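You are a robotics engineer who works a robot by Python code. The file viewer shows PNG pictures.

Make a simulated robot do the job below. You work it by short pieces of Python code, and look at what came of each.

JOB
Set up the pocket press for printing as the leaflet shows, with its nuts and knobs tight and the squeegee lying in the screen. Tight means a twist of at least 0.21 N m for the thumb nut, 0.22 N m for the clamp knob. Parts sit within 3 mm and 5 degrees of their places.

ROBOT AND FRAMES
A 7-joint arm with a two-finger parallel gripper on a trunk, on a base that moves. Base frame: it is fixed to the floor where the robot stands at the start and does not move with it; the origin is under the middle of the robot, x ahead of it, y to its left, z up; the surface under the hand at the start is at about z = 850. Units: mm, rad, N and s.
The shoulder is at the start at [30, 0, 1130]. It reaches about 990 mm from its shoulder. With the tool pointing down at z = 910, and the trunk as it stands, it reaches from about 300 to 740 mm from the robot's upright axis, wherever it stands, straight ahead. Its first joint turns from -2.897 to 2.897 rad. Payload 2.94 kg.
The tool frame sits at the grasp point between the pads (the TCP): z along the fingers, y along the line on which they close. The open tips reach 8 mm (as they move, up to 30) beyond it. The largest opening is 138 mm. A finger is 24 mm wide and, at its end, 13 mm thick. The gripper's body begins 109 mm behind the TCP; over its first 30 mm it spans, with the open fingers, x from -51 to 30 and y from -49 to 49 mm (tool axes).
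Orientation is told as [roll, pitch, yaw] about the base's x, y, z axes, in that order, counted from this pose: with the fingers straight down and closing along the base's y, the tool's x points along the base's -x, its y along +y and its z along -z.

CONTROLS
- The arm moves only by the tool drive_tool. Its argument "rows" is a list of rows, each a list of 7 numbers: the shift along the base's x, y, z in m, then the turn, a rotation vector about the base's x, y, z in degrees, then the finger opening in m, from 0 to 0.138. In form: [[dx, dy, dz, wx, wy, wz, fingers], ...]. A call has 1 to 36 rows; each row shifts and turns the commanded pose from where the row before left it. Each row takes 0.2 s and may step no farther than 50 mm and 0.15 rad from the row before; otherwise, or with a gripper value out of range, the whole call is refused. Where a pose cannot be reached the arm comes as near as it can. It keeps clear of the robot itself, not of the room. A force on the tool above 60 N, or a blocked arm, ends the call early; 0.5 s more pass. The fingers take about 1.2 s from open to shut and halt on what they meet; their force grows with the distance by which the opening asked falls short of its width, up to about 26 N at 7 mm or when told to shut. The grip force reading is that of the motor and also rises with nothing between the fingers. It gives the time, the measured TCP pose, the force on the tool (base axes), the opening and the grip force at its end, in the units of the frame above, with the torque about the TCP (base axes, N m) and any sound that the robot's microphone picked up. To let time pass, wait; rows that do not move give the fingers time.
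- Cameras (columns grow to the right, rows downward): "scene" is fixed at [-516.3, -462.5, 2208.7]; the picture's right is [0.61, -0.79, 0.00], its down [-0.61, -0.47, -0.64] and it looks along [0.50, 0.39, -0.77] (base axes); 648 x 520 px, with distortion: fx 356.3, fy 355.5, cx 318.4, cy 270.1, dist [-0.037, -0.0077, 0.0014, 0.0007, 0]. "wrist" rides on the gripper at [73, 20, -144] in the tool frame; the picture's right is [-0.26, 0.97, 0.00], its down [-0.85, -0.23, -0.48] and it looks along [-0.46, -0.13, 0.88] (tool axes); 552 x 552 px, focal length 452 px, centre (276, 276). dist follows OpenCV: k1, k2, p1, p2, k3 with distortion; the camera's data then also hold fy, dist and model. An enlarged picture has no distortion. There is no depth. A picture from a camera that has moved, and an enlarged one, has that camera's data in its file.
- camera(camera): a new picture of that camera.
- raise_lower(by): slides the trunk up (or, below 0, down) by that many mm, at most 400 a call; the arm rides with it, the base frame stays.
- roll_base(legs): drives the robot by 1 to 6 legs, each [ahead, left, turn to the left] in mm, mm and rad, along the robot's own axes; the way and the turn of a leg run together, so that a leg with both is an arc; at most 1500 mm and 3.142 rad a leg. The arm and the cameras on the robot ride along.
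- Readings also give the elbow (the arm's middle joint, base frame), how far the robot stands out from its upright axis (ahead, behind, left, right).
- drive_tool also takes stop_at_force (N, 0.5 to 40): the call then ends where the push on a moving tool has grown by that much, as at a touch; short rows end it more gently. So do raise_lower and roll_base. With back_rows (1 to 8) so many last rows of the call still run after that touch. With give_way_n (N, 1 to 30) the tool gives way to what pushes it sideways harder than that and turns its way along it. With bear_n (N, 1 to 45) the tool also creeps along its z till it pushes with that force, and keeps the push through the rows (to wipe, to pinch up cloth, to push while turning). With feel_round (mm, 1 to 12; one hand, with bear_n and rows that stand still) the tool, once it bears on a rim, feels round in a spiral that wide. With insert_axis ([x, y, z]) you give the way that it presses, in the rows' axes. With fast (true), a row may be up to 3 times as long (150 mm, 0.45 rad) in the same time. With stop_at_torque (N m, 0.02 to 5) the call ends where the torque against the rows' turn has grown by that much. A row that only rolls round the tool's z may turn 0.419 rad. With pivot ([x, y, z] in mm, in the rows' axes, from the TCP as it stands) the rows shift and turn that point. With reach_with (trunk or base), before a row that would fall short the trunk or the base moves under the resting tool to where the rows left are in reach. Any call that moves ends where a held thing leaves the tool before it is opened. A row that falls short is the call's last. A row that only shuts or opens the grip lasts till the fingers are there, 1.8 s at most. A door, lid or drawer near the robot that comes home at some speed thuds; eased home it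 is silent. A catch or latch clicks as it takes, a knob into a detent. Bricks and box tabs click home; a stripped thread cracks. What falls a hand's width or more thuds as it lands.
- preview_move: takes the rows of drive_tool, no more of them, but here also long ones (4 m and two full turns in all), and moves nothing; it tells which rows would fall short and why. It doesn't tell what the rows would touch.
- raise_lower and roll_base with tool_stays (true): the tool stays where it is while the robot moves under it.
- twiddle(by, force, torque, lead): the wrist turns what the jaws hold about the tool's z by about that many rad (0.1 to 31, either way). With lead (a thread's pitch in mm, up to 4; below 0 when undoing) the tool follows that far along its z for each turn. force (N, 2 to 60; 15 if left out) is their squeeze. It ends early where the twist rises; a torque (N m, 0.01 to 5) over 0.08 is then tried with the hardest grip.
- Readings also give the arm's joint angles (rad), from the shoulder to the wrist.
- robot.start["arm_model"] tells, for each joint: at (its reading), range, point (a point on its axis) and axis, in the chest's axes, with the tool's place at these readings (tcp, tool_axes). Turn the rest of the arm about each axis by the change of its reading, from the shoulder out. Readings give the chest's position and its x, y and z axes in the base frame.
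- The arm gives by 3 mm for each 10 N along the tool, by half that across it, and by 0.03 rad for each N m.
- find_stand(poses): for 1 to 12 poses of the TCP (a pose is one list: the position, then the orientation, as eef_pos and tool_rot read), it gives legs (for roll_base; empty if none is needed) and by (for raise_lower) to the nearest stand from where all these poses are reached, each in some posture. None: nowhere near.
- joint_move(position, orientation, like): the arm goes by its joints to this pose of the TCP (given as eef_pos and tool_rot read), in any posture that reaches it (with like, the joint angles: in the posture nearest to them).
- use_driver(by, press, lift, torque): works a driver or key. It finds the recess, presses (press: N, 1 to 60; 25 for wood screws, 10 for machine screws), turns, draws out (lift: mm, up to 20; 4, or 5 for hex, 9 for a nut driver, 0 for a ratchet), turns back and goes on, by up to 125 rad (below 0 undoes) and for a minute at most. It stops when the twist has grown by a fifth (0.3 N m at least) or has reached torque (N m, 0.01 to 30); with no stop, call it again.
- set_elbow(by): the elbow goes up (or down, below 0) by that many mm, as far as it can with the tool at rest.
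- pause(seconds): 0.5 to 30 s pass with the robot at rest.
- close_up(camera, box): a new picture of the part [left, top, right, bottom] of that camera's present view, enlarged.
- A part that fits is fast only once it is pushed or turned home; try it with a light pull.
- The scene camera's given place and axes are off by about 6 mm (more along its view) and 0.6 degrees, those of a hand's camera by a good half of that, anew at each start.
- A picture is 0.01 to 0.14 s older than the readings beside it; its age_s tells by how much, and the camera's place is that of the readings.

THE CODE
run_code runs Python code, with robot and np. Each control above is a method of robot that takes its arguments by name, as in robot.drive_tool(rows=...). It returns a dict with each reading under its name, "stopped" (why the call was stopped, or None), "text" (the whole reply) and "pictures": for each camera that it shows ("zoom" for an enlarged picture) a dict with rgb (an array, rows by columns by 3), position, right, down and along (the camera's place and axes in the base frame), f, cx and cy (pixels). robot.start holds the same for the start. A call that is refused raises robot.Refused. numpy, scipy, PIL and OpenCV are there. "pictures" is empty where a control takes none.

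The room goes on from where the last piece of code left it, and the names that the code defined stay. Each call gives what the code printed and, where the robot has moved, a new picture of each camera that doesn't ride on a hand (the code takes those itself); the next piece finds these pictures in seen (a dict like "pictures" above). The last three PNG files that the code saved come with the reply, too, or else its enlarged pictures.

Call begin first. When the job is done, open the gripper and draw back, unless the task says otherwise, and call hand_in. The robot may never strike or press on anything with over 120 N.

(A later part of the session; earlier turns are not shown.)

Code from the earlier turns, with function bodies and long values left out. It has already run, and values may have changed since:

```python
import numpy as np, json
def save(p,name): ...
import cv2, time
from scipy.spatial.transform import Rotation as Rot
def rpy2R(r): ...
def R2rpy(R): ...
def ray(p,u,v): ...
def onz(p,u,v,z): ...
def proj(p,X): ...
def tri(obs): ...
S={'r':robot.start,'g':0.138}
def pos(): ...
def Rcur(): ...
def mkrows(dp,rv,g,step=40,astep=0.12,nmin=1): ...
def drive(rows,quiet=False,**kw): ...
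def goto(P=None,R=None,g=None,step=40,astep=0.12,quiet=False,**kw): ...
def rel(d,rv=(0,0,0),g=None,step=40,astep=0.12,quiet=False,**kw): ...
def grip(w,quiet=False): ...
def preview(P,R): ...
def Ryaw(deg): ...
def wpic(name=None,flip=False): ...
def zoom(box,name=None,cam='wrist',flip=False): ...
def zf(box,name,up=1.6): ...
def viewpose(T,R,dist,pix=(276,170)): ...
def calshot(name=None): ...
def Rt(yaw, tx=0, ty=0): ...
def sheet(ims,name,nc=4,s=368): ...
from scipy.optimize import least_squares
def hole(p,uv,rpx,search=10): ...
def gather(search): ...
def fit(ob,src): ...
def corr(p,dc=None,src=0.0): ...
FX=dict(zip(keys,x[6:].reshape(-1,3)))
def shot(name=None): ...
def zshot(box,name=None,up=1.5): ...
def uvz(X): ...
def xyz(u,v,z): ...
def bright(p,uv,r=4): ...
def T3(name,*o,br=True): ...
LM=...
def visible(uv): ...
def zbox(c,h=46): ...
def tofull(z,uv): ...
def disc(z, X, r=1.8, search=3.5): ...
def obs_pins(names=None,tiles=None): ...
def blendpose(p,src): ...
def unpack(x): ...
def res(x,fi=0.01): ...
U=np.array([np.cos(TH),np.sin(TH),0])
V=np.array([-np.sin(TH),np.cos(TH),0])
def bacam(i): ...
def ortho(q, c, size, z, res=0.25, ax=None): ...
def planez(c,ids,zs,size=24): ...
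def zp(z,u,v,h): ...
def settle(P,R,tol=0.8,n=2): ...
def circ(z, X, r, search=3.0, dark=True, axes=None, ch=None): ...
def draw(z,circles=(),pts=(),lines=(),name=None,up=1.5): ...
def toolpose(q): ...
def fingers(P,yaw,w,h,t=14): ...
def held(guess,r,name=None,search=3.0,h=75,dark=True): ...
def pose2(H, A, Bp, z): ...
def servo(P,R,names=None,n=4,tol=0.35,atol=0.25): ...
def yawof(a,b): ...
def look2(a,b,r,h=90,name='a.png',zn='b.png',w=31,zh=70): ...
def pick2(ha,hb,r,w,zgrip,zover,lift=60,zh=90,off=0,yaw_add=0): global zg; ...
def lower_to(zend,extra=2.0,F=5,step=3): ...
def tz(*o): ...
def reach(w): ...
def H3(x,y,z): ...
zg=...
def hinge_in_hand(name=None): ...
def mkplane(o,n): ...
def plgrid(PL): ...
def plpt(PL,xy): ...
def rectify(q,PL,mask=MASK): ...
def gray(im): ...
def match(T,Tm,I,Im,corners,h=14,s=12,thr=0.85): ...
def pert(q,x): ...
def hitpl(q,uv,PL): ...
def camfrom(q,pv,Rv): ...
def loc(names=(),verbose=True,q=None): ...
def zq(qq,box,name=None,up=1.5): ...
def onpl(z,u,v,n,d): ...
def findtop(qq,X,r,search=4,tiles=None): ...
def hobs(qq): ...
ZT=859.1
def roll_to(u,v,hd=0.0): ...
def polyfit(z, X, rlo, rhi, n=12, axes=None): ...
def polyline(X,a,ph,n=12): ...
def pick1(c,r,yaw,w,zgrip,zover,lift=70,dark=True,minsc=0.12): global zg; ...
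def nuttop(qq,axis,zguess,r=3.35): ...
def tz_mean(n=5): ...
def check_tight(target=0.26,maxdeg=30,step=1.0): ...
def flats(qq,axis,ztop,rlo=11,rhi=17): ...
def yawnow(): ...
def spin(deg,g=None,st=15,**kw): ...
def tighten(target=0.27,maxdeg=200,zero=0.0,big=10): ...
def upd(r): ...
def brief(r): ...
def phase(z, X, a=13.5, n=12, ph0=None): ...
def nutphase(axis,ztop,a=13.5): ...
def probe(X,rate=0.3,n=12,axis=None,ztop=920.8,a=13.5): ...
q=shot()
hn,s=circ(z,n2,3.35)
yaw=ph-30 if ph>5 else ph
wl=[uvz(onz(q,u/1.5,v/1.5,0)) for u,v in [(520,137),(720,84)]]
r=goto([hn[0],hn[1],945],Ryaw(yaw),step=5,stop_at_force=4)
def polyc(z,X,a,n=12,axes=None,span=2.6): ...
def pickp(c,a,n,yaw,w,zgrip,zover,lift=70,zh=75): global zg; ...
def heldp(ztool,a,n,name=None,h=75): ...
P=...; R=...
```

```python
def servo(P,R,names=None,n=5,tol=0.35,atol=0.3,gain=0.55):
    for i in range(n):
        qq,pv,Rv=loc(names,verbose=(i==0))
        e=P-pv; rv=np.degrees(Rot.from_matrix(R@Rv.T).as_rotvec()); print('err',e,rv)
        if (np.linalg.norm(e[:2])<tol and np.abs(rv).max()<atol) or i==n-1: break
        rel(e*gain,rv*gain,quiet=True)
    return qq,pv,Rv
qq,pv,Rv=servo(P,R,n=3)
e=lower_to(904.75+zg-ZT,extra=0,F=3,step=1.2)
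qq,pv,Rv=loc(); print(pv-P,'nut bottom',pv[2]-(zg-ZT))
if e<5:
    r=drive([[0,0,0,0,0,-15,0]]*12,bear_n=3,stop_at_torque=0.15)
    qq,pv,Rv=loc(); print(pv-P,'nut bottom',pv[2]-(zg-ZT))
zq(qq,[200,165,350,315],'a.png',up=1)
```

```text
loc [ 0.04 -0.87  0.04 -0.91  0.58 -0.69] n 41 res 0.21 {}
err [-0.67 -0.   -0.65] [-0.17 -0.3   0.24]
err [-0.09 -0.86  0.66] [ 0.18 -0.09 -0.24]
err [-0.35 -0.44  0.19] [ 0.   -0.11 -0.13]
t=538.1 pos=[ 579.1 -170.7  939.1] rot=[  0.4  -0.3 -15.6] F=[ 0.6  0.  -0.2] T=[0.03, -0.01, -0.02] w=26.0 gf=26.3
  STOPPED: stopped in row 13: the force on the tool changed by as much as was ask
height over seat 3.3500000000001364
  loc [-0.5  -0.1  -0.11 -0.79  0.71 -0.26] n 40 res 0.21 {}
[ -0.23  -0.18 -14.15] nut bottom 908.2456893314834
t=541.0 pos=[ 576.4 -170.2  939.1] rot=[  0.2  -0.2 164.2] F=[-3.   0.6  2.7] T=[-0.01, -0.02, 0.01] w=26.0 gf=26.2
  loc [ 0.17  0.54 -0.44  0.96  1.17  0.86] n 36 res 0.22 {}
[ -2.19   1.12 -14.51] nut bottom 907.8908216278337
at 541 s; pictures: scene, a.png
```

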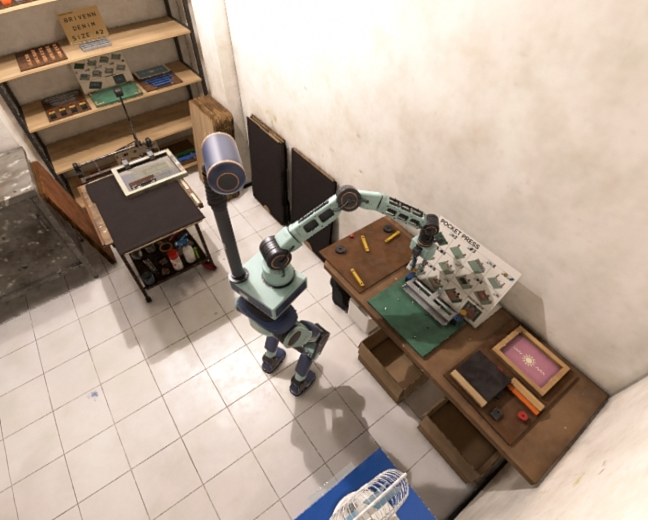

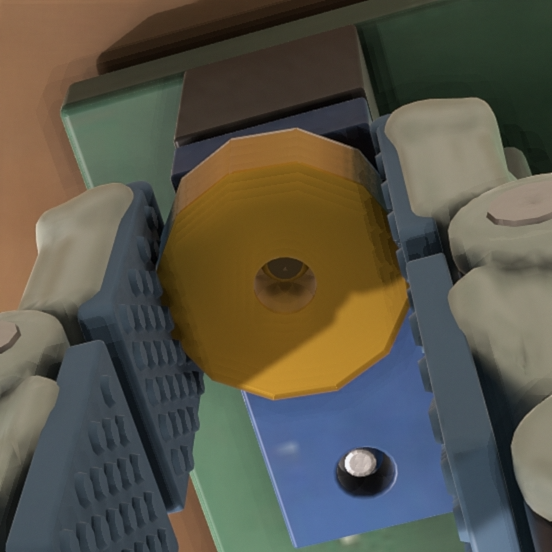

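```python
grip(36,True); spin(180,g=36)
Pc=LM['Lr'].copy(); Pc[2]=940.3
qq,pv,Rv=servo(Pc,Ryaw(-15.6),n=4,tol=0.4)
print(nuttop(qq,LM['Lr'],924))
r=upd(robot.twiddle(by=26,force=15,torque=0.30,lead=1.0)); brief(r); S['g']=r['gripper_width']/1000
qq,pv,Rv=loc(); print(pv-Pc,np.degrees(R2rpy(Rv)),pv[2]); print(nuttop(qq,LM['Lr'],921))
zq(qq,[200,165,350,315],'a.png',up=1)
```

```text
loc [-0.54 -0.39 -0.59  0.79  0.23 -1.02] n 42 res 0.25 {}
err [-1.45  0.69  2.49] [ 0.01  0.24 -0.08]
err [-1.16  0.01  1.64] [-0.31 -0.03 -0.06]
err [0.05 0.09 1.19] [-0.34 -0.09  0.04]
err [ 0.38 -0.14 -0.03] [0.04 0.32 0.02]
(np.float64(923.7320337637059), np.float32(0.29929233))
t=622.3 pos=[ 577.1 -168.6  936.2] rot=[ -0.1  -0.7 150.1] F=[-0.5  0.1 -1.3] T=[-0.01, -0.01, 0.02] w=39.5 gf=0.1 meanF=[-0.01, 0.36, -0.05] rolled=21.817
  STOPPED: it turns too hard, or the strokes slip, at about 0.22 N m
  loc [ 0.25 -0.58  0.32 -0.    0.7   1.6 ] n 25 res 0.21 {}
[-0.7   0.26 -3.77] [ -0.08  -0.78 150.18] 936.5281039146802
(np.float64(921.1322399464652), np.float32(0.29382387))
at 622 s; pictures: scene, a.png
```

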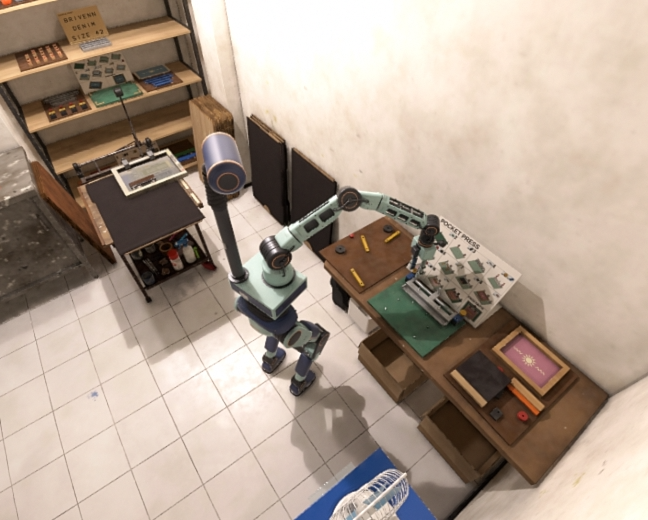

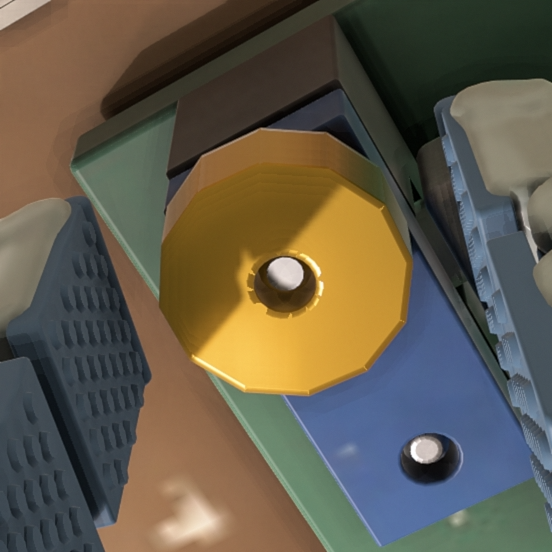

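```python
def regrip(axis,ztop,ztcp,a=13.5,yaw_near=-15,wopen=38):
    ph,yw=nutphase(axis,ztop,a)
    tgt=yaw_near+((ph-yaw_near+15)%30-15); d=(tgt-yw)%360
    if d>300: d-=360
    if abs(d)>0.5: spin(d,g=wopen)
    Pc=np.array([axis[0],axis[1],ztcp]); servo(Pc,Ryaw(tgt),n=4,tol=0.4,atol=0.4)
    r=grip(0); return r
regrip(LM['Lr'],920.8,936.3)
for X_ in [0.15,0.22,0.28]:
    r=probe(X_,axis=LM['Lr'])
    if not r['stopped']: break
save(shot(),'a.png')
```

```text
loc [ 0.17 -1.6   0.24 -0.27  0.42 -0.3 ] n 36 res 0.26 {}
err [0.23 0.55 0.2 ] [ 0.35  0.57 -0.19]
err [0.22 0.53 0.2 ] [ 0.35  0.57 -0.07]
err [ 0.1   0.61 -0.12] [-0.08  0.22 -0.06]
err [ 0.27  0.68 -0.28] [ 0.1  -0.02 -0.02]
t=627.3 pos=[ 577.4 -168.6  936.6] rot=[ -0.3   0.  -19.1] F=[-0.3  0.1 -0.9] T=[0.0, 0.02, 0.0] w=27.0 gf=25.4 meanF=[-0.01, -0.14, 0.37]
limit 0.15 from -0.037: no stop; end T -0.07; nut 0.09 tool -3.66
at 634 s; pictures: scene, a.png
```

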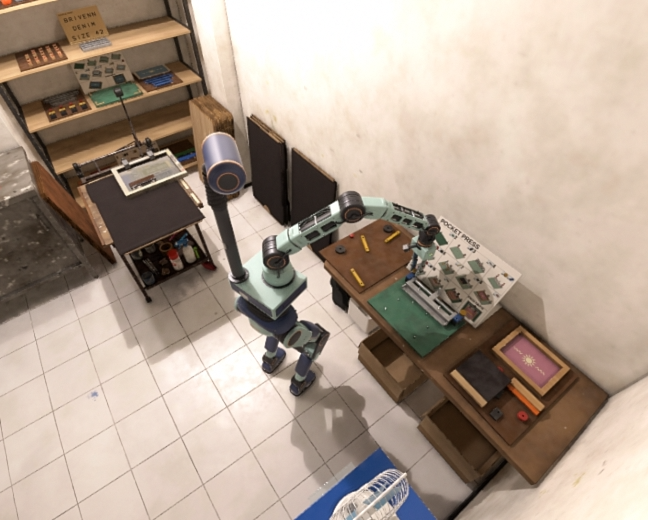

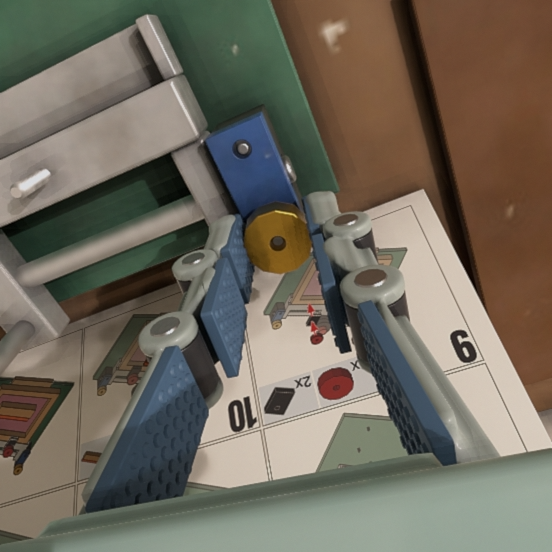

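```python
for X_ in [0.15,0.15,0.22,0.28]:
    r=probe(X_,axis=LM['Lr']); print('   w',r['gripper_width'])
save(shot(),'a.png')
```

```text
limit 0.15 from -0.095: stopped in row 8: the torque grew by the; end T -0.03; nut -0.31 tool -1.99
   w 26.0
limit 0.15 from -0.042: stopped in row 3: the torque grew by the; end T -0.06; nut -0.36 tool -0.20
   w 26.0
limit 0.22 from -0.043: stopped in row 10: the torque grew by th; end T -0.03; nut -2.08 tool -2.41
   w 26.0
limit 0.28 from -0.012: no stop; end T 0.15; nut -3.03 tool -3.14
   w 26.0
at 662 s; pictures: scene, a.png
```

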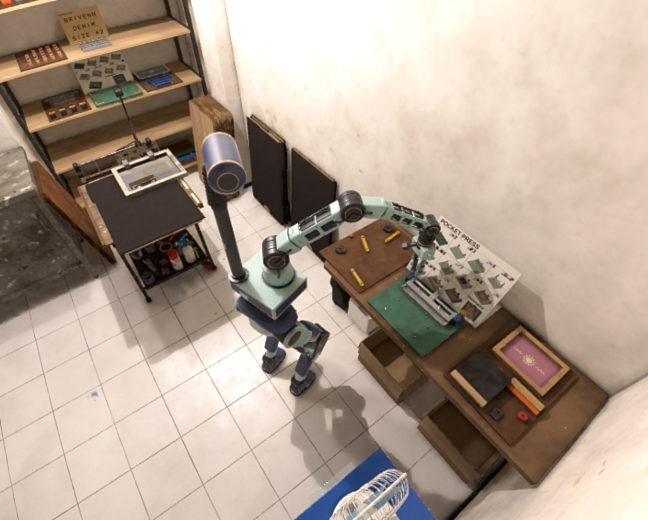

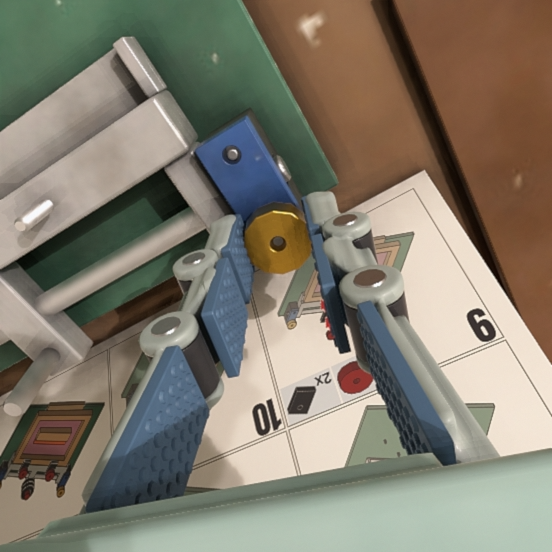

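```python
def run_to(X,rate=1.0,n=36,calls=3,axis=None,ztop=920.8,a=13.5):
    tot=0
    for c in range(calls):
        upd(robot.pause(seconds=4)); t0=tz_mean(6); p0,y0=nutphase(axis,ztop,a)
        r=upd(robot.drive_tool(rows=[[0,0,0,0,0,-rate,0]]*n,stop_at_torque=float(X-t0)))
        p1,y1=nutphase(axis,ztop,a); dy=(y1-y0+180)%360-180; slip=((p1-p0)-dy+15)%30-15; tot+=dy+slip
        print('to %.2f from %.3f: %s; end T %.2f; tool %.1f slip %.1f w %.1f total %.1f'%(X,t0,(r['stopped'] or 'no stop')[:22],r['ft_torque'][2],dy,slip,r['gripper_width'],tot))
        if r['stopped']: break
    return r
r=run_to(0.28,axis=LM['Lr'],calls=2)
if r['stopped']: r=run_to(0.32,axis=LM['Lr'],calls=1)
save(shot(),'a.png')
```

```text
to 0.28 from 0.058: stopped in row 3: the ; end T -0.10; tool -0.6 slip 0.1 w 26.0 total -0.5
to 0.32 from -0.027: stopped in row 21: the; end T -0.14; tool -18.7 slip 0.5 w 26.0 total -18.3
at 684 s; pictures: scene, a.png
```

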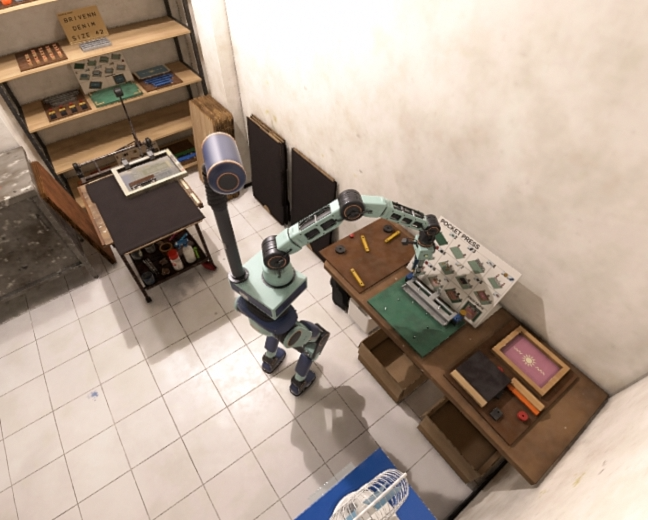

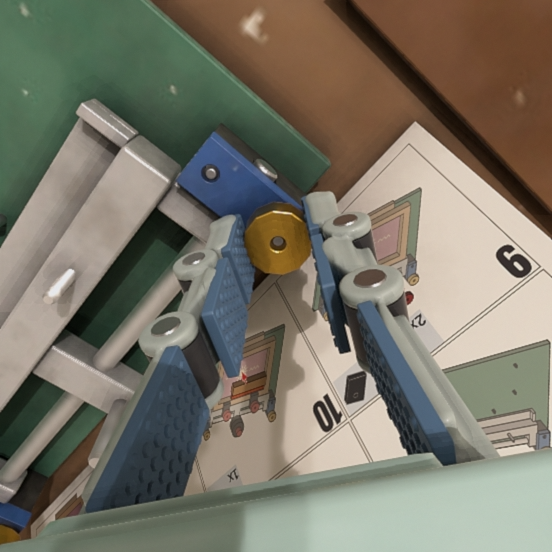

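```python
def moving_torque(n=14,st=0.4,skip=4):
    ts=[];tt=[]
    for i in range(n):
        r=upd(robot.drive_tool(rows=[[0,0,0,0,0,-st,0]])); ts.append(r['ft_torque'][2]); tt.append(r['time'])
    print('moving torque %.3f'%np.mean(ts[skip:]),ts,'dt %.2f'%np.mean(np.diff(tt)),'w',r['gripper_width']); return np.mean(ts[skip:])
m=moving_torque()
m=moving_torque(st=0.25,skip=2)
```

```text
moving torque 0.231 [0.07, 0.23, 0.2, 0.1, 0.25, 0.25, 0.2, 0.28, 0.19, 0.21, 0.26, 0.26, 0.21, 0.2] dt 0.42 w 26.0
moving torque 0.215 [0.14, 0.23, 0.26, 0.21, 0.21, 0.22, 0.17, 0.21, 0.23, 0.19, 0.18, 0.26, 0.2, 0.24] dt 0.35 w 26.0
at 695 s; pictures: scene
```

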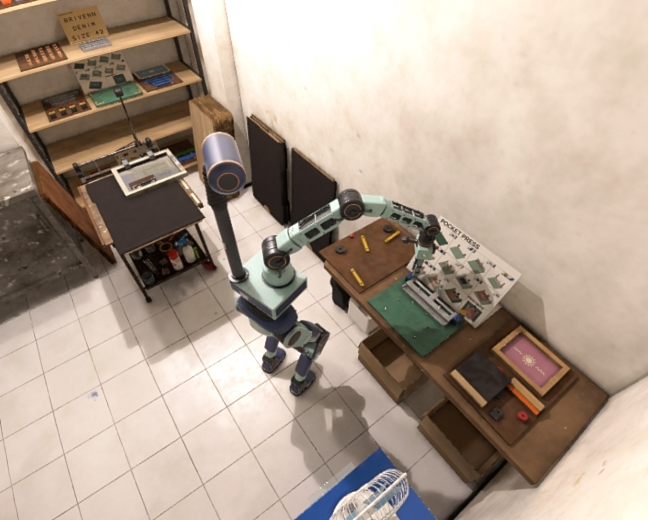

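```python
def turn_more(deg,guard,axis,ztop=920.8,a=13.5):
    upd(robot.pause(seconds=2)); t0=tz_mean(4); p0,y0=nutphase(axis,ztop,a)
    n=int(deg); r=upd(robot.drive_tool(rows=[[0,0,0,0,0,-1.0,0]]*n,stop_at_torque=float(guard-t0)))
    p1,y1=nutphase(axis,ztop,a); dy=(y1-y0+180)%360-180; slip=((p1-p0)-dy+15)%30-15
    print('turn: %s; tool %.1f slip %.1f w %.1f yaw %.1f'%((r['stopped'] or 'no stop')[:22],dy,slip,r['gripper_width'],y1),r['wrist_force']); return r
r=turn_more(30,0.42,LM['Lr'])
m=moving_torque(n=16,st=0.35)
save(shot(),'a.png')
```

```text
turn: stopped in row 19: the; tool -17.2 slip 0.5 w 26.0 yaw -75.7 [0.1, 0.1, -0.2]
moving torque 0.283 [0.03, 0.23, 0.2, 0.33, 0.22, 0.23, 0.32, 0.2, 0.38, 0.24, 0.39, 0.22, 0.39, 0.21, 0.33, 0.27] dt 0.39 w 26.0
at 713 s; pictures: scene, a.png
```

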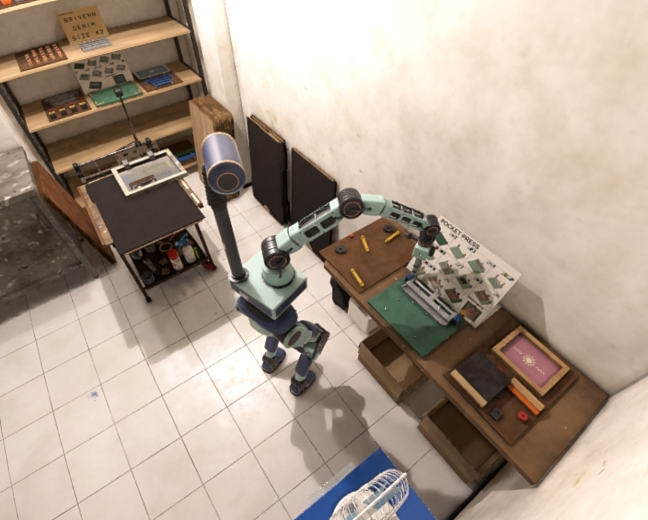

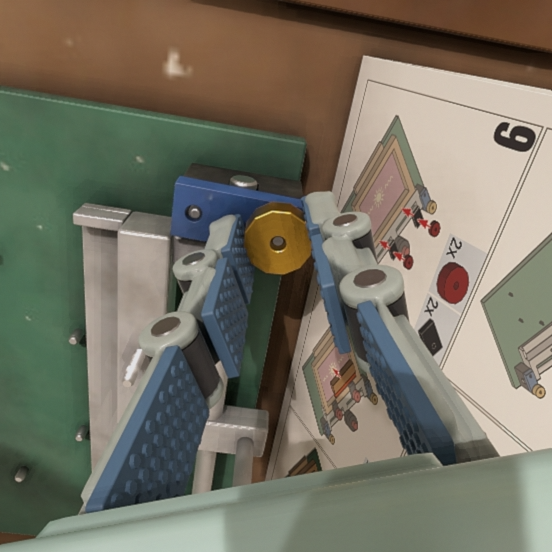

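```python
grip(42,True); rel((0,0,80),step=15,quiet=True)
goto(xyz(520,0,1040),Ryaw(-15),quiet=True)
roll_to(24,150)
Pc=LM['Rr'].copy(); Pc[2]=1000
preview(Pc,Ryaw(-15.6)); goto(Pc,Ryaw(-15.6),g=40,quiet=True)
Pc[2]=960; goto(Pc,step=15,quiet=True); qq,pv,Rv=servo(Pc,Ryaw(-15.6),n=3,tol=0.6)
r=rel((0,0,936.5-pv[2]),step=4,stop_at_force=4)
if not r['stopped']:
    ph,yw=nutphase(LM['Rr'],920.8); print(ph,yw)
    tgt=yw+((ph-6.5-yw+15)%30-15); spin(tgt-yw,g=40); Pc[2]=936.3; servo(Pc,Ryaw(tgt),n=3,tol=0.4,atol=0.4); grip(0)
    for X_ in [0.2,0.34]:
        r=probe(X_,rate=0.5,n=10); print('   w',r['gripper_width'])
save(shot(),'a.png')
```

```text
t=719.4 pos=[ 464.3 -273.2 1039.2] rot=[  0.1   0.  -14.8] F=[-0.4 -0.6 -0.3] T=[0.0, -0.03, -0.01] w=42.3 gf=0.1
base [ 26.98 148.11   0.  ] 0.007
would fall short: row 4 (row 4: the arm is stretched; short by 8.0 mm and 0.0 rad; the last pose is in reach with the trunk moved by 50.0 mm; with reach_with the robot looks for a place from which the rows are in reach)
  !! 721.0 out of reach, approached as far as the arm can: row 5 (row 5: the arm is stretched; short by 8.0 mm and 0.0 rad)
  loc [-0.47 -0.96 -0.36  0.13 -0.12 -0.15] n 64 res 0.18 {}
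err [-0.12  1.1  -0.02] [ 0.16  0.18 -0.29]
err [-0.4  -0.21  0.29] [-0.18 -0.12  0.24]
t=724.7 pos=[ 503.9 -440.3  935.2] rot=[  0.2   0.2 -15.8] F=[ 0.4 -0.4 -1.6] T=[0.03, -0.02, 0.04] w=40.4 gf=0.1
17.802507059300215 -15.809279339034758
  loc [-0.56 -1.16  0.28 -0.04 -0.07 -0.04] n 50 res 0.15 {}
err [-1.06  1.1  -0.09] [-0.21 -0.17 -0.1 ]
err [-0.24  0.16  0.19] [-0.29 -0.16 -0.13]
t=726.7 pos=[ 501.6 -439.5  936.1] rot=[ -0.1   0.1 -18.6] F=[-0.5 -0.1  0.2] T=[0.0, 0.01, -0.06] w=28.0 gf=26.2 meanF=[-0.27, 0.31, 0.22]
limit 0.20 from -0.050: no stop; end T 0.07; nut -0.19 tool -4.83
   w 27.8
limit 0.34 from -0.020: no stop; end T -0.03; nut 0.34 tool -5.12
   w 26.8
at 740 s; pictures: scene, a.png
```

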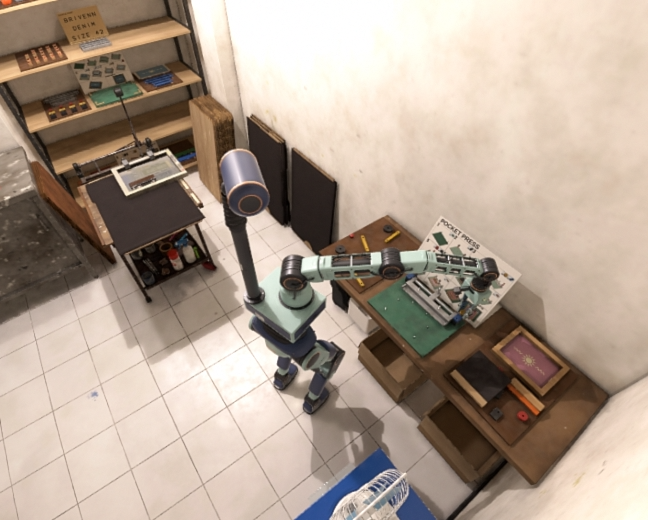

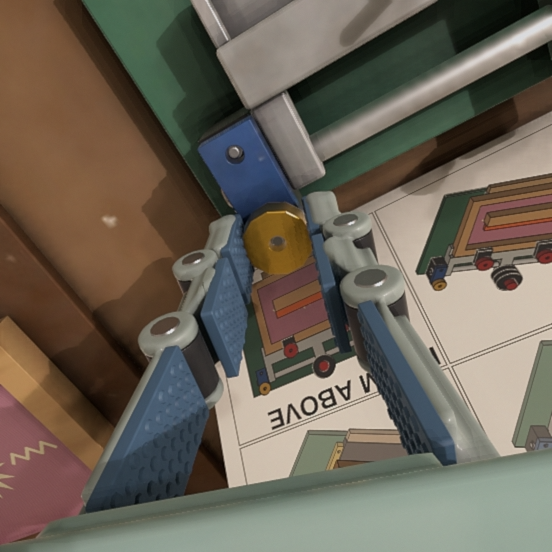

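```python
for i in range(5):
    r=probe(0.34,rate=0.5,n=10); print('   w',r['gripper_width'])
    if r['stopped']: break
if r['stopped']: m=moving_torque(n=8,st=0.35,skip=2)
save(shot(),'a.png')
```

```text
limit 0.34 from -0.043: no stop; end T 0.20; nut -0.08 tool -4.70
   w 26.1
limit 0.34 from 0.072: no stop; end T 0.27; nut -2.27 tool -4.20
   w 26.1
limit 0.34 from 0.090: no stop; end T 0.22; nut -1.62 tool -4.60
   w 26.1
limit 0.34 from 0.115: no stop; end T 0.35; nut -3.59 tool -4.37
   w 26.1
limit 0.34 from 0.113: no stop; end T 0.31; nut -5.31 tool -4.54
   w 26.1
at 776 s; pictures: scene, a.png
```

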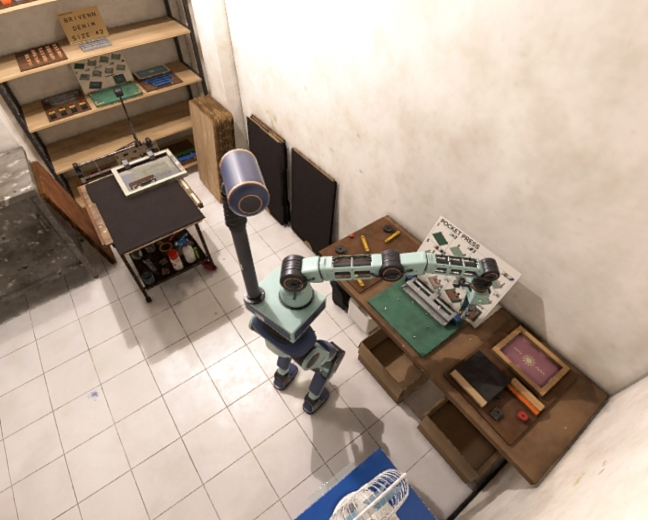

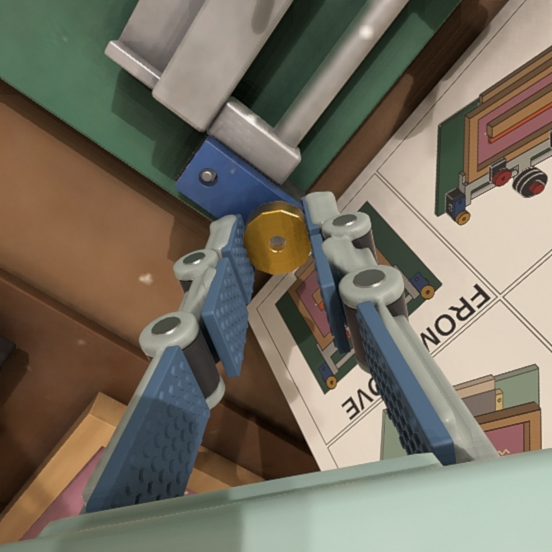

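```python
rel((0,0,0),(0,0,0.5),quiet=True); grip(42,True); rel((0,0,40),step=15,quiet=True)
goto(xyz(550,-240,1000),Ryaw(-15.6),quiet=True); goto(xyz(535,-150,1010),Ryaw(0),g=66,quiet=True)
qq,pv,Rv=loc(['pBl','pBr']); save(qq,'c.png')
POST=xyz(606,-149.64,935.25); z,uv,scv=findtop(qq,POST,3.9); print(uvz(onz(z,*uv,935.25)),scv); POST=(POST+onz(z,*uv,935.25))/2
w1=FX['w1'].copy(); w1[2]=875
goto([500,50,1020],quiet=True); goto([w1[0],w1[1],965],Ryaw(-15.6))
q=shot(); z=zshot(zbox(proj(q,w1),80)); c,ph,aa,s=polyc(z,w1,25,0); hc,s2=circ(z,c,5.8); print(c,aa,s,hc,s2)
draw(z,[(c,aa),(hc,5.8)],name='b.png',up=1.2); draw(q,lines=fingers(c,-15.6,64,868),name='a.png',up=1)
```

```text
loc [-0.32 -0.83 -0.66 -1.43 -0.4  -0.76] n 85 res 0.14 {'pBl': (0.7, 33), 'pBr': (0.3, 42)}
[ 606.48 -149.82  935.25] 33.946938
t=784.8 pos=[509.4 209.5 965.9] rot=[ -0.3  -0.1 -15.6] F=[-0.4 -0.5  1.1] T=[0.03, 0.0, -0.03] w=66.2 gf=0.0
[508.22 208.82 875.  ] 24.752945434901413 0.8049792531120332 [508.25 208.91 875.  ] 0.2344549
at 785 s; pictures: scene, c.png, b.png, a.png
```

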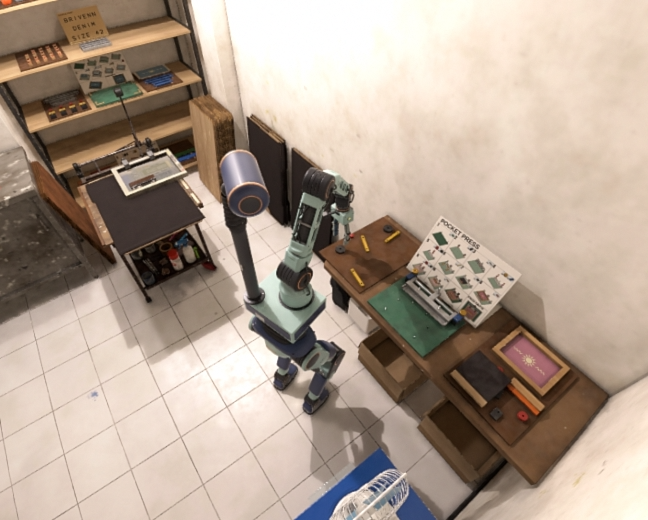

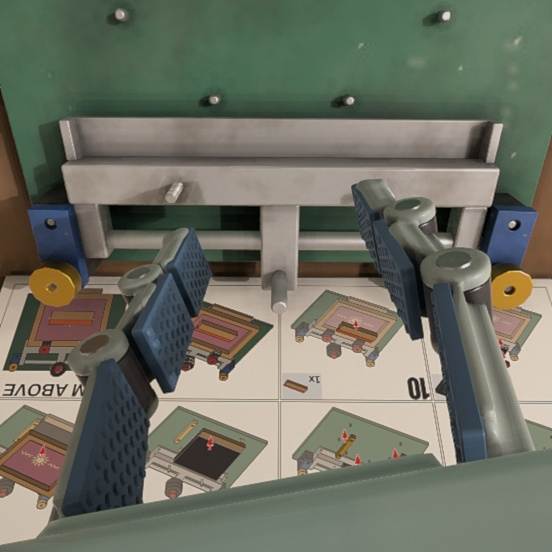

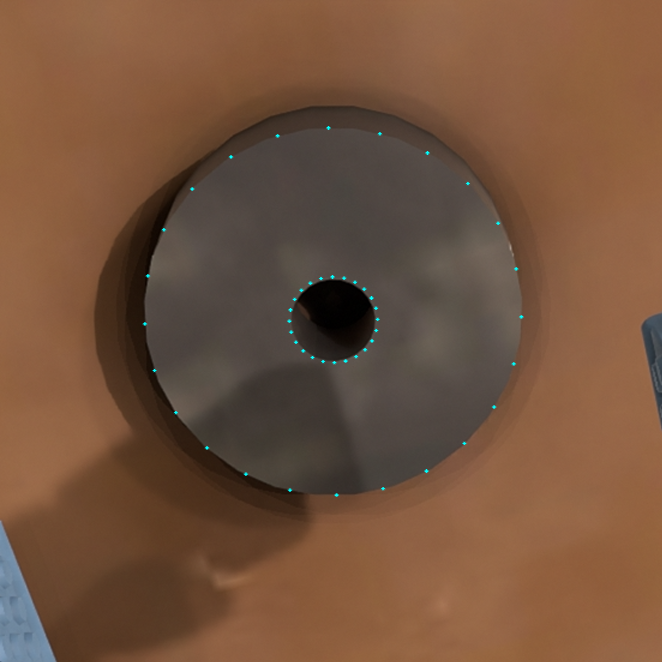

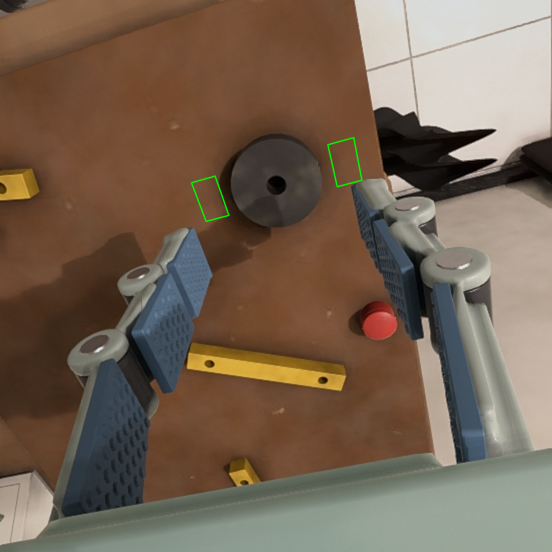

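```python
obsW=[(z,*proj(z,hc))]
rc0=onz(q,379,322,875); zr=zshot(zbox(proj(q,rc0),50),'a.png',up=1)
goto([560,215,985],Ryaw(165-360),quiet=True,g=138)
q2=shot('c.png'); z2=zshot(zbox(proj(q2,hc),80)); h2,s2=circ(z2,hc,5.7,search=4); obsW.append((z2,*proj(z2,h2))); print(tri(obsW),s2)
zr2=zshot(zbox(proj(q2,rc0),50),'b.png',up=1)
```

```text
(array([508.94, 208.07, 871.93]), array([0.34, 0.34])) 0.30613872
at 791 s; pictures: scene, a.png, c.png, b.png
```

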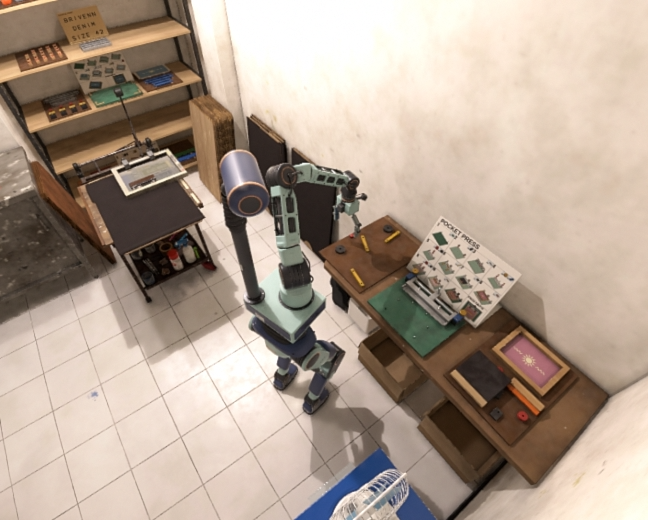

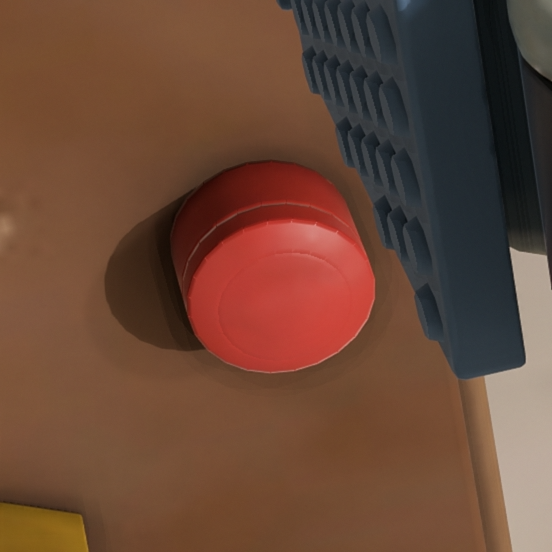

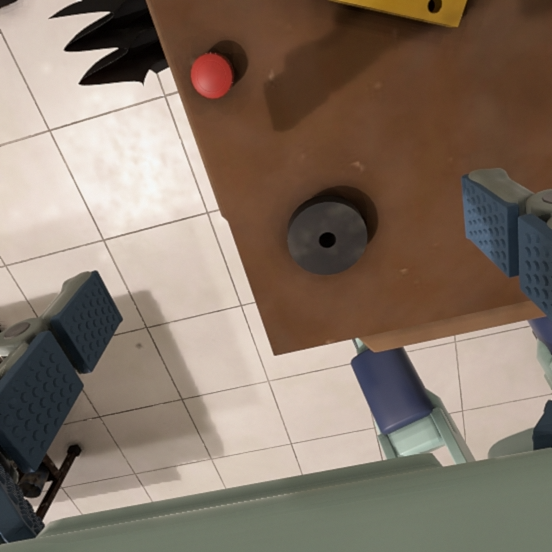

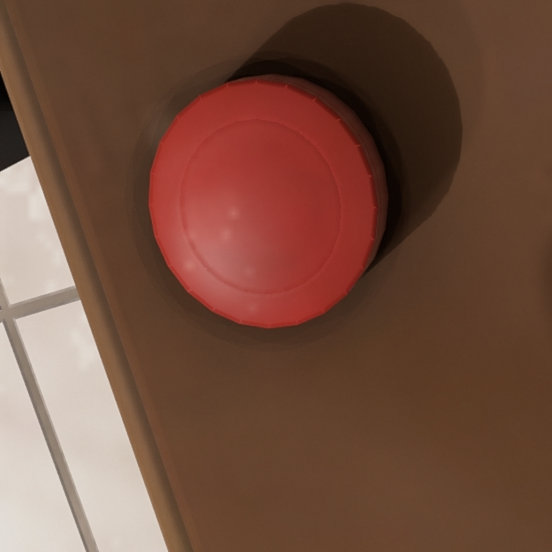

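```python
RC,e=tri([(zr,281,296),(zr2,263,205)]); print('red cap',RC,e)
WH=14.0; w1=np.array([508.9,208.1,ZT+WH])
goto([w1[0],w1[1],975],Ryaw(-100),g=64,quiet=True); goto([w1[0],w1[1],960],Ryaw(-15.6),quiet=True)
def place_on_post(Hh,zseat,F=4,ztop=935.25):
    R=Ryaw(-15.6); P=POST-R@Hh; P[2]=ztop+(zg-ZT)+5; print(P)
    goto(xyz(540,60,1020),R,quiet=True); goto(P+[0,0,40],R,quiet=True); goto(P,R,step=15,quiet=True)
    qq,pv,Rv=servo(P,R,n=5,tol=0.4,atol=0.35)
    e=lower_to(zseat+zg-ZT,extra=2,F=F,step=2)
    return e
if pickp(w1,24.85,0,-15.6,64,891.5,918,zh=100):
    H=held([(0,0,zg-ZT-WH)],5.7,'a.png',h=100)
    goto(pos()+[0,0,50],quiet=True)
    e=place_on_post(H[0],895.8); shot('b.png')
```

```text
red cap [624.55 216.86 870.79] [0.36 0.36]
recheck [-0.22 -0.18  0.  ] 0 25.13396113502765 0.9004149377593361 tool off [ 0.96 -0.8 ]
t=802.3 pos=[508.7 206.6 890.6] rot=[ -0.1   0.3 -15.8] F=[-0.2 -0.1  0. ] T=[-0.03, 0.01, 0.01] w=49.5 gf=26.1 meanF=[-0.07, -0.02, -0.06]
t=803.8 pos=[508.5 206.7 961. ] rot=[ -0.2   0.4 -15.8] F=[ 0.2 -1.4 -1.2] T=[0.0, -0.01, 0.01] w=49.5 gf=25.8
  held [-0.46  0.15 17.5 ] 0.13
[ 543.19 -307.22  971.75]
  loc [ 0.47 -0.38  0.06  0.15  0.15 -0.27] n 64 res 0.15 {}
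err [ 0.28 -0.11  0.33] [-0.02 -0.19  0.01]
t=813.3 pos=[ 543.6 -306.4  946.7] rot=[ -0.1   0.2 -15.6] F=[-0.2  0.2 -1.9] T=[0.01, -0.02, 0.02] w=49.5 gf=25.7
  STOPPED: stopped in row 15: the force on the tool changed by as much as was ask
height over seat 19.399999999999977
at 813 s; pictures: scene, a.png, b.png
```

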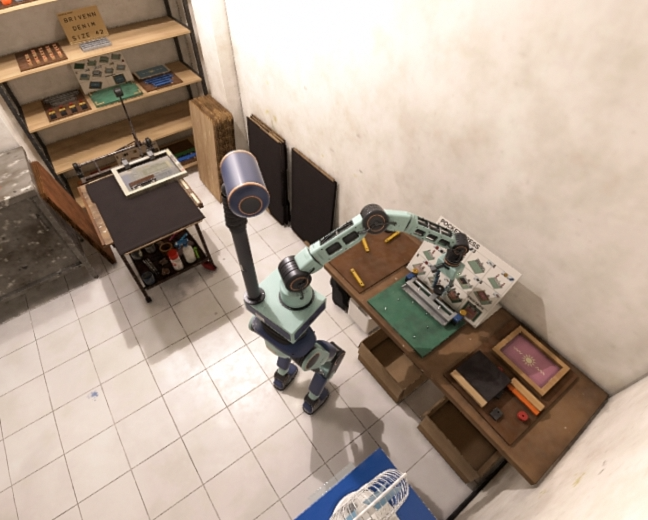

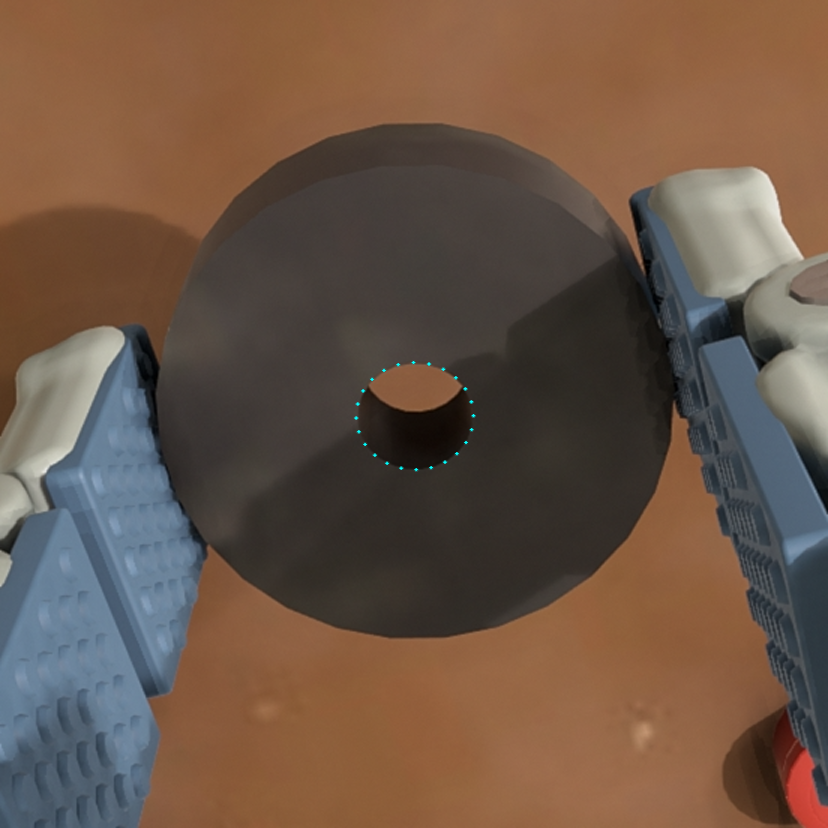

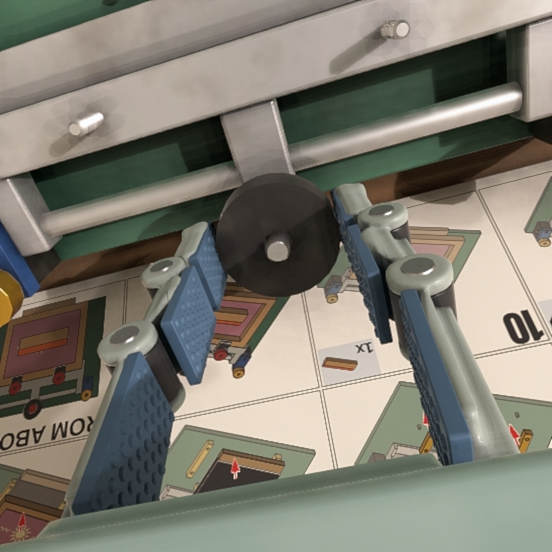

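```python
qq,pv,Rv=loc(); print(uvz(pv+Rv@H[0]),uvz(POST),np.degrees(R2rpy(Rv)))
zq(qq,[230,200,325,295],'a.png',up=1.2); zoom([420,270,470,310],'b.png',cam='scene')
```

```text
loc [-0.54 -0.6  -0.21  0.52  0.18 -0.47] n 46 res 0.13 {}
[ 605.57 -149.21  928.61] [ 606.24 -149.73  935.25] [ -0.05   0.17 -15.63]
at 813 s; pictures: a.png, b.png
```

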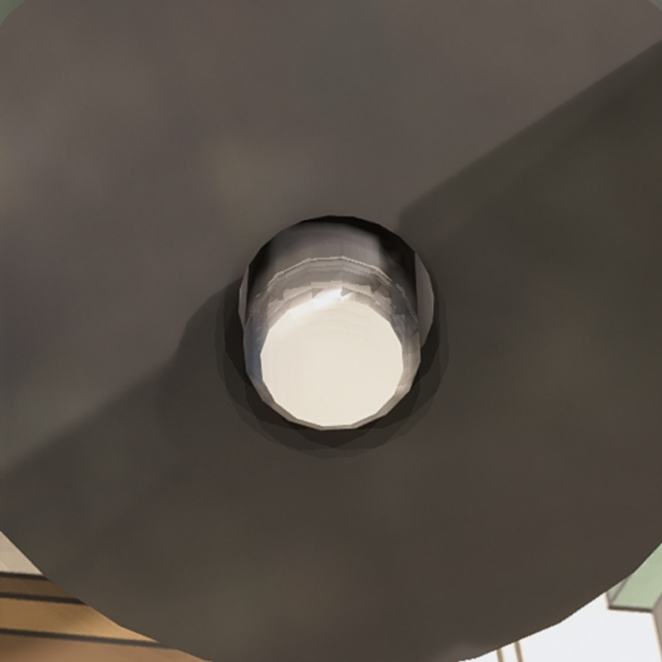

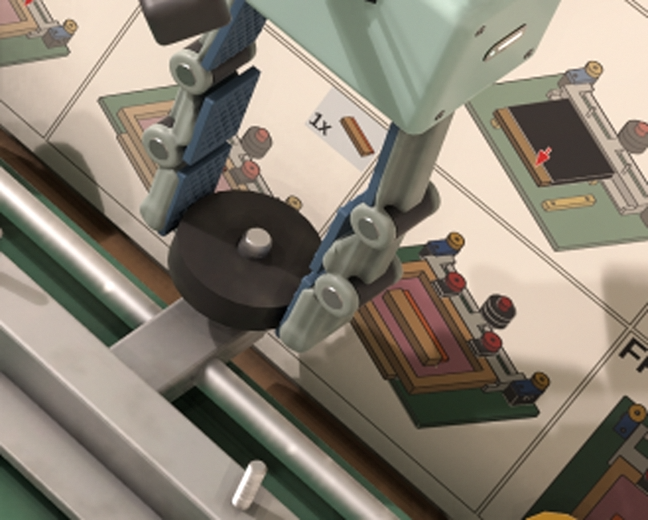

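```python
rel(0.5*U-0.4*V,quiet=True)
e=lower_to(895.8+zg-ZT,extra=2,F=5,step=2)
qq,pv,Rv=loc(); print(uvz(pv+Rv@H[0])); save(qq,'a.png')
```

```text
t=815.9 pos=[ 542.  -305.6  927.4] rot=[ -0.2   0.2 -15.7] F=[ 0.8 -1.4  0.5] T=[-0.02, -0.01, 0.0] w=49.5 gf=25.8
height over seat 0.09999999999990905
  loc [ 0.54 -0.7  -0.38  0.78 -0.09  0.03] n 38 res 0.18 {}
[ 605.67 -149.37  909.57]
at 816 s; pictures: scene, a.png
```

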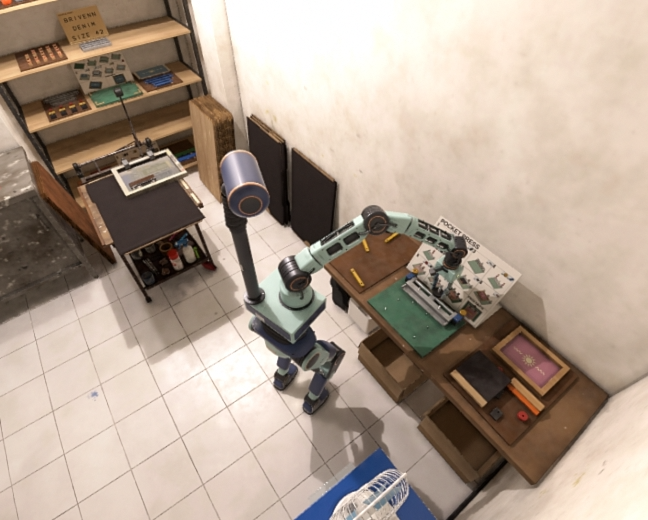

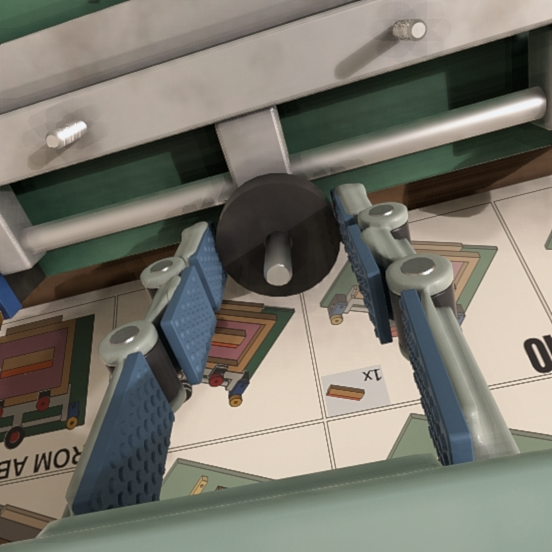

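```python
grip(62,True); rel((0,0,75),step=15,quiet=True); goto(xyz(560,0,1010),quiet=True)
w2=FX['w2'].copy(); w2[2]=ZT+WH
goto(xyz(640,280,990),Ryaw(-12),quiet=True); preview([w2[0],w2[1],940],Ryaw(-12)); goto([w2[0]-10,w2[1]+3,945],Ryaw(-12),step=20)
q=shot(); z=zshot(zbox(proj(q,w2),90)); c,ph,aa,s=polyc(z,w2,25,0,span=3.5); hc,s2=circ(z,c,5.7); print(c,aa,s,hc,s2)
draw(q,[(c,aa)],lines=fingers(c,-12,60,871),name='a.png',up=1)
```

```text
every row is in reach
t=822.7 pos=[776.  101.5 947.1] rot=[  0.1  -0.1 -11.7] F=[-0.4 -0.6  0.2] T=[0.01, 0.02, 0.01] w=61.7 gf=0.0
[785.86  98.33 873.1 ] 26.323677069493595 0.5103734439834025 [787.26  97.46 873.1 ] 0.2839883
at 823 s; pictures: scene, a.png
```

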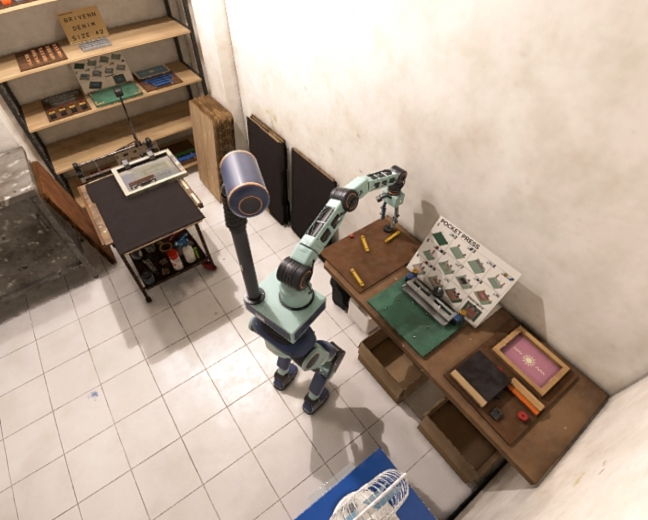

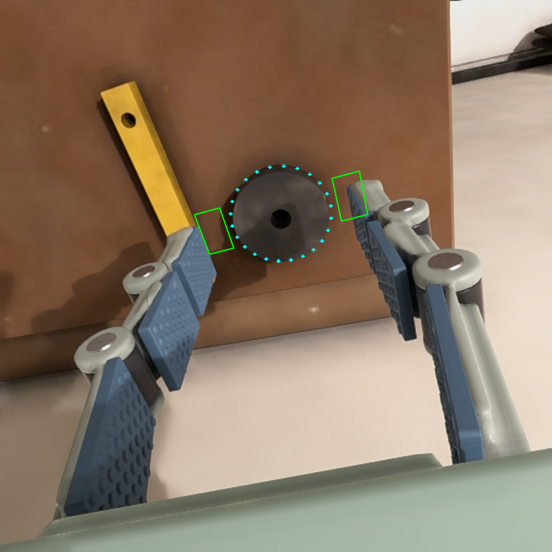

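```python
if pick1(hc,5.7,-12,58,891.5,918,lift=50):
    H=held([(0,0,zg-ZT-WH)],5.7,'a.png',h=100)
    goto(xyz(620,260,1000),quiet=True)
    POST=POST+0.0*U
    e=place_on_post(H[0],895.6+WH,F=5); qq,pv,Rv=loc(); print(uvz(pv+Rv@H[0])); save(qq,'b.png')
```

```text
recheck [-0.52 -0.02  0.  ] 0.30174688 tool off [-1.04 -0.49]
t=827.6 pos=[787.3  96.8 891.7] rot=[  0.    0.1 -12.1] F=[-0.4 -1.2 -0.3] T=[0.01, 0.01, 0.02] w=49.1 gf=25.7 meanF=[0.01, -0.06, 0.16]
t=828.8 pos=[786.   97.1 943. ] rot=[  0.    0.1 -12.3] F=[-0.6 -0.1 -2.1] T=[0.02, -0.03, 0.03] w=49.1 gf=25.8
  held [-0.26  0.22 18.6 ] 0.15
[ 543.36 -307.34  972.85]
  loc [ 0.88 -1.08 -0.03  1.38  0.11 -0.08] n 68 res 0.18 {}
err [-0.29  0.58 -1.7 ] [ 0.21  0.26 -0.23]
err [-0.56  1.11 -0.39] [-0.24 -0.18  0.28]
err [ 1.2   0.92 -0.18] [ 0.17  0.2  -0.18]
err [ 0.03  0.37 -0.74] [ 0.15  0.09 -0.22]
t=840.1 pos=[ 543.3 -307.1  941.9] rot=[ -0.1  -0.1 -15.4] F=[-0.6  0.2 -0.1] T=[0.06, -0.04, 0.0] w=49.1 gf=25.9
  STOPPED: stopped in row 17: the force on the tool changed by as much as was ask
height over seat -0.3000000000001819
  loc [-0.1  -1.04  0.21  0.04  0.16 -0.14] n 42 res 0.17 {}
[ 606.73 -150.3   923.54]
at 840 s; pictures: scene, a.png, b.png
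```

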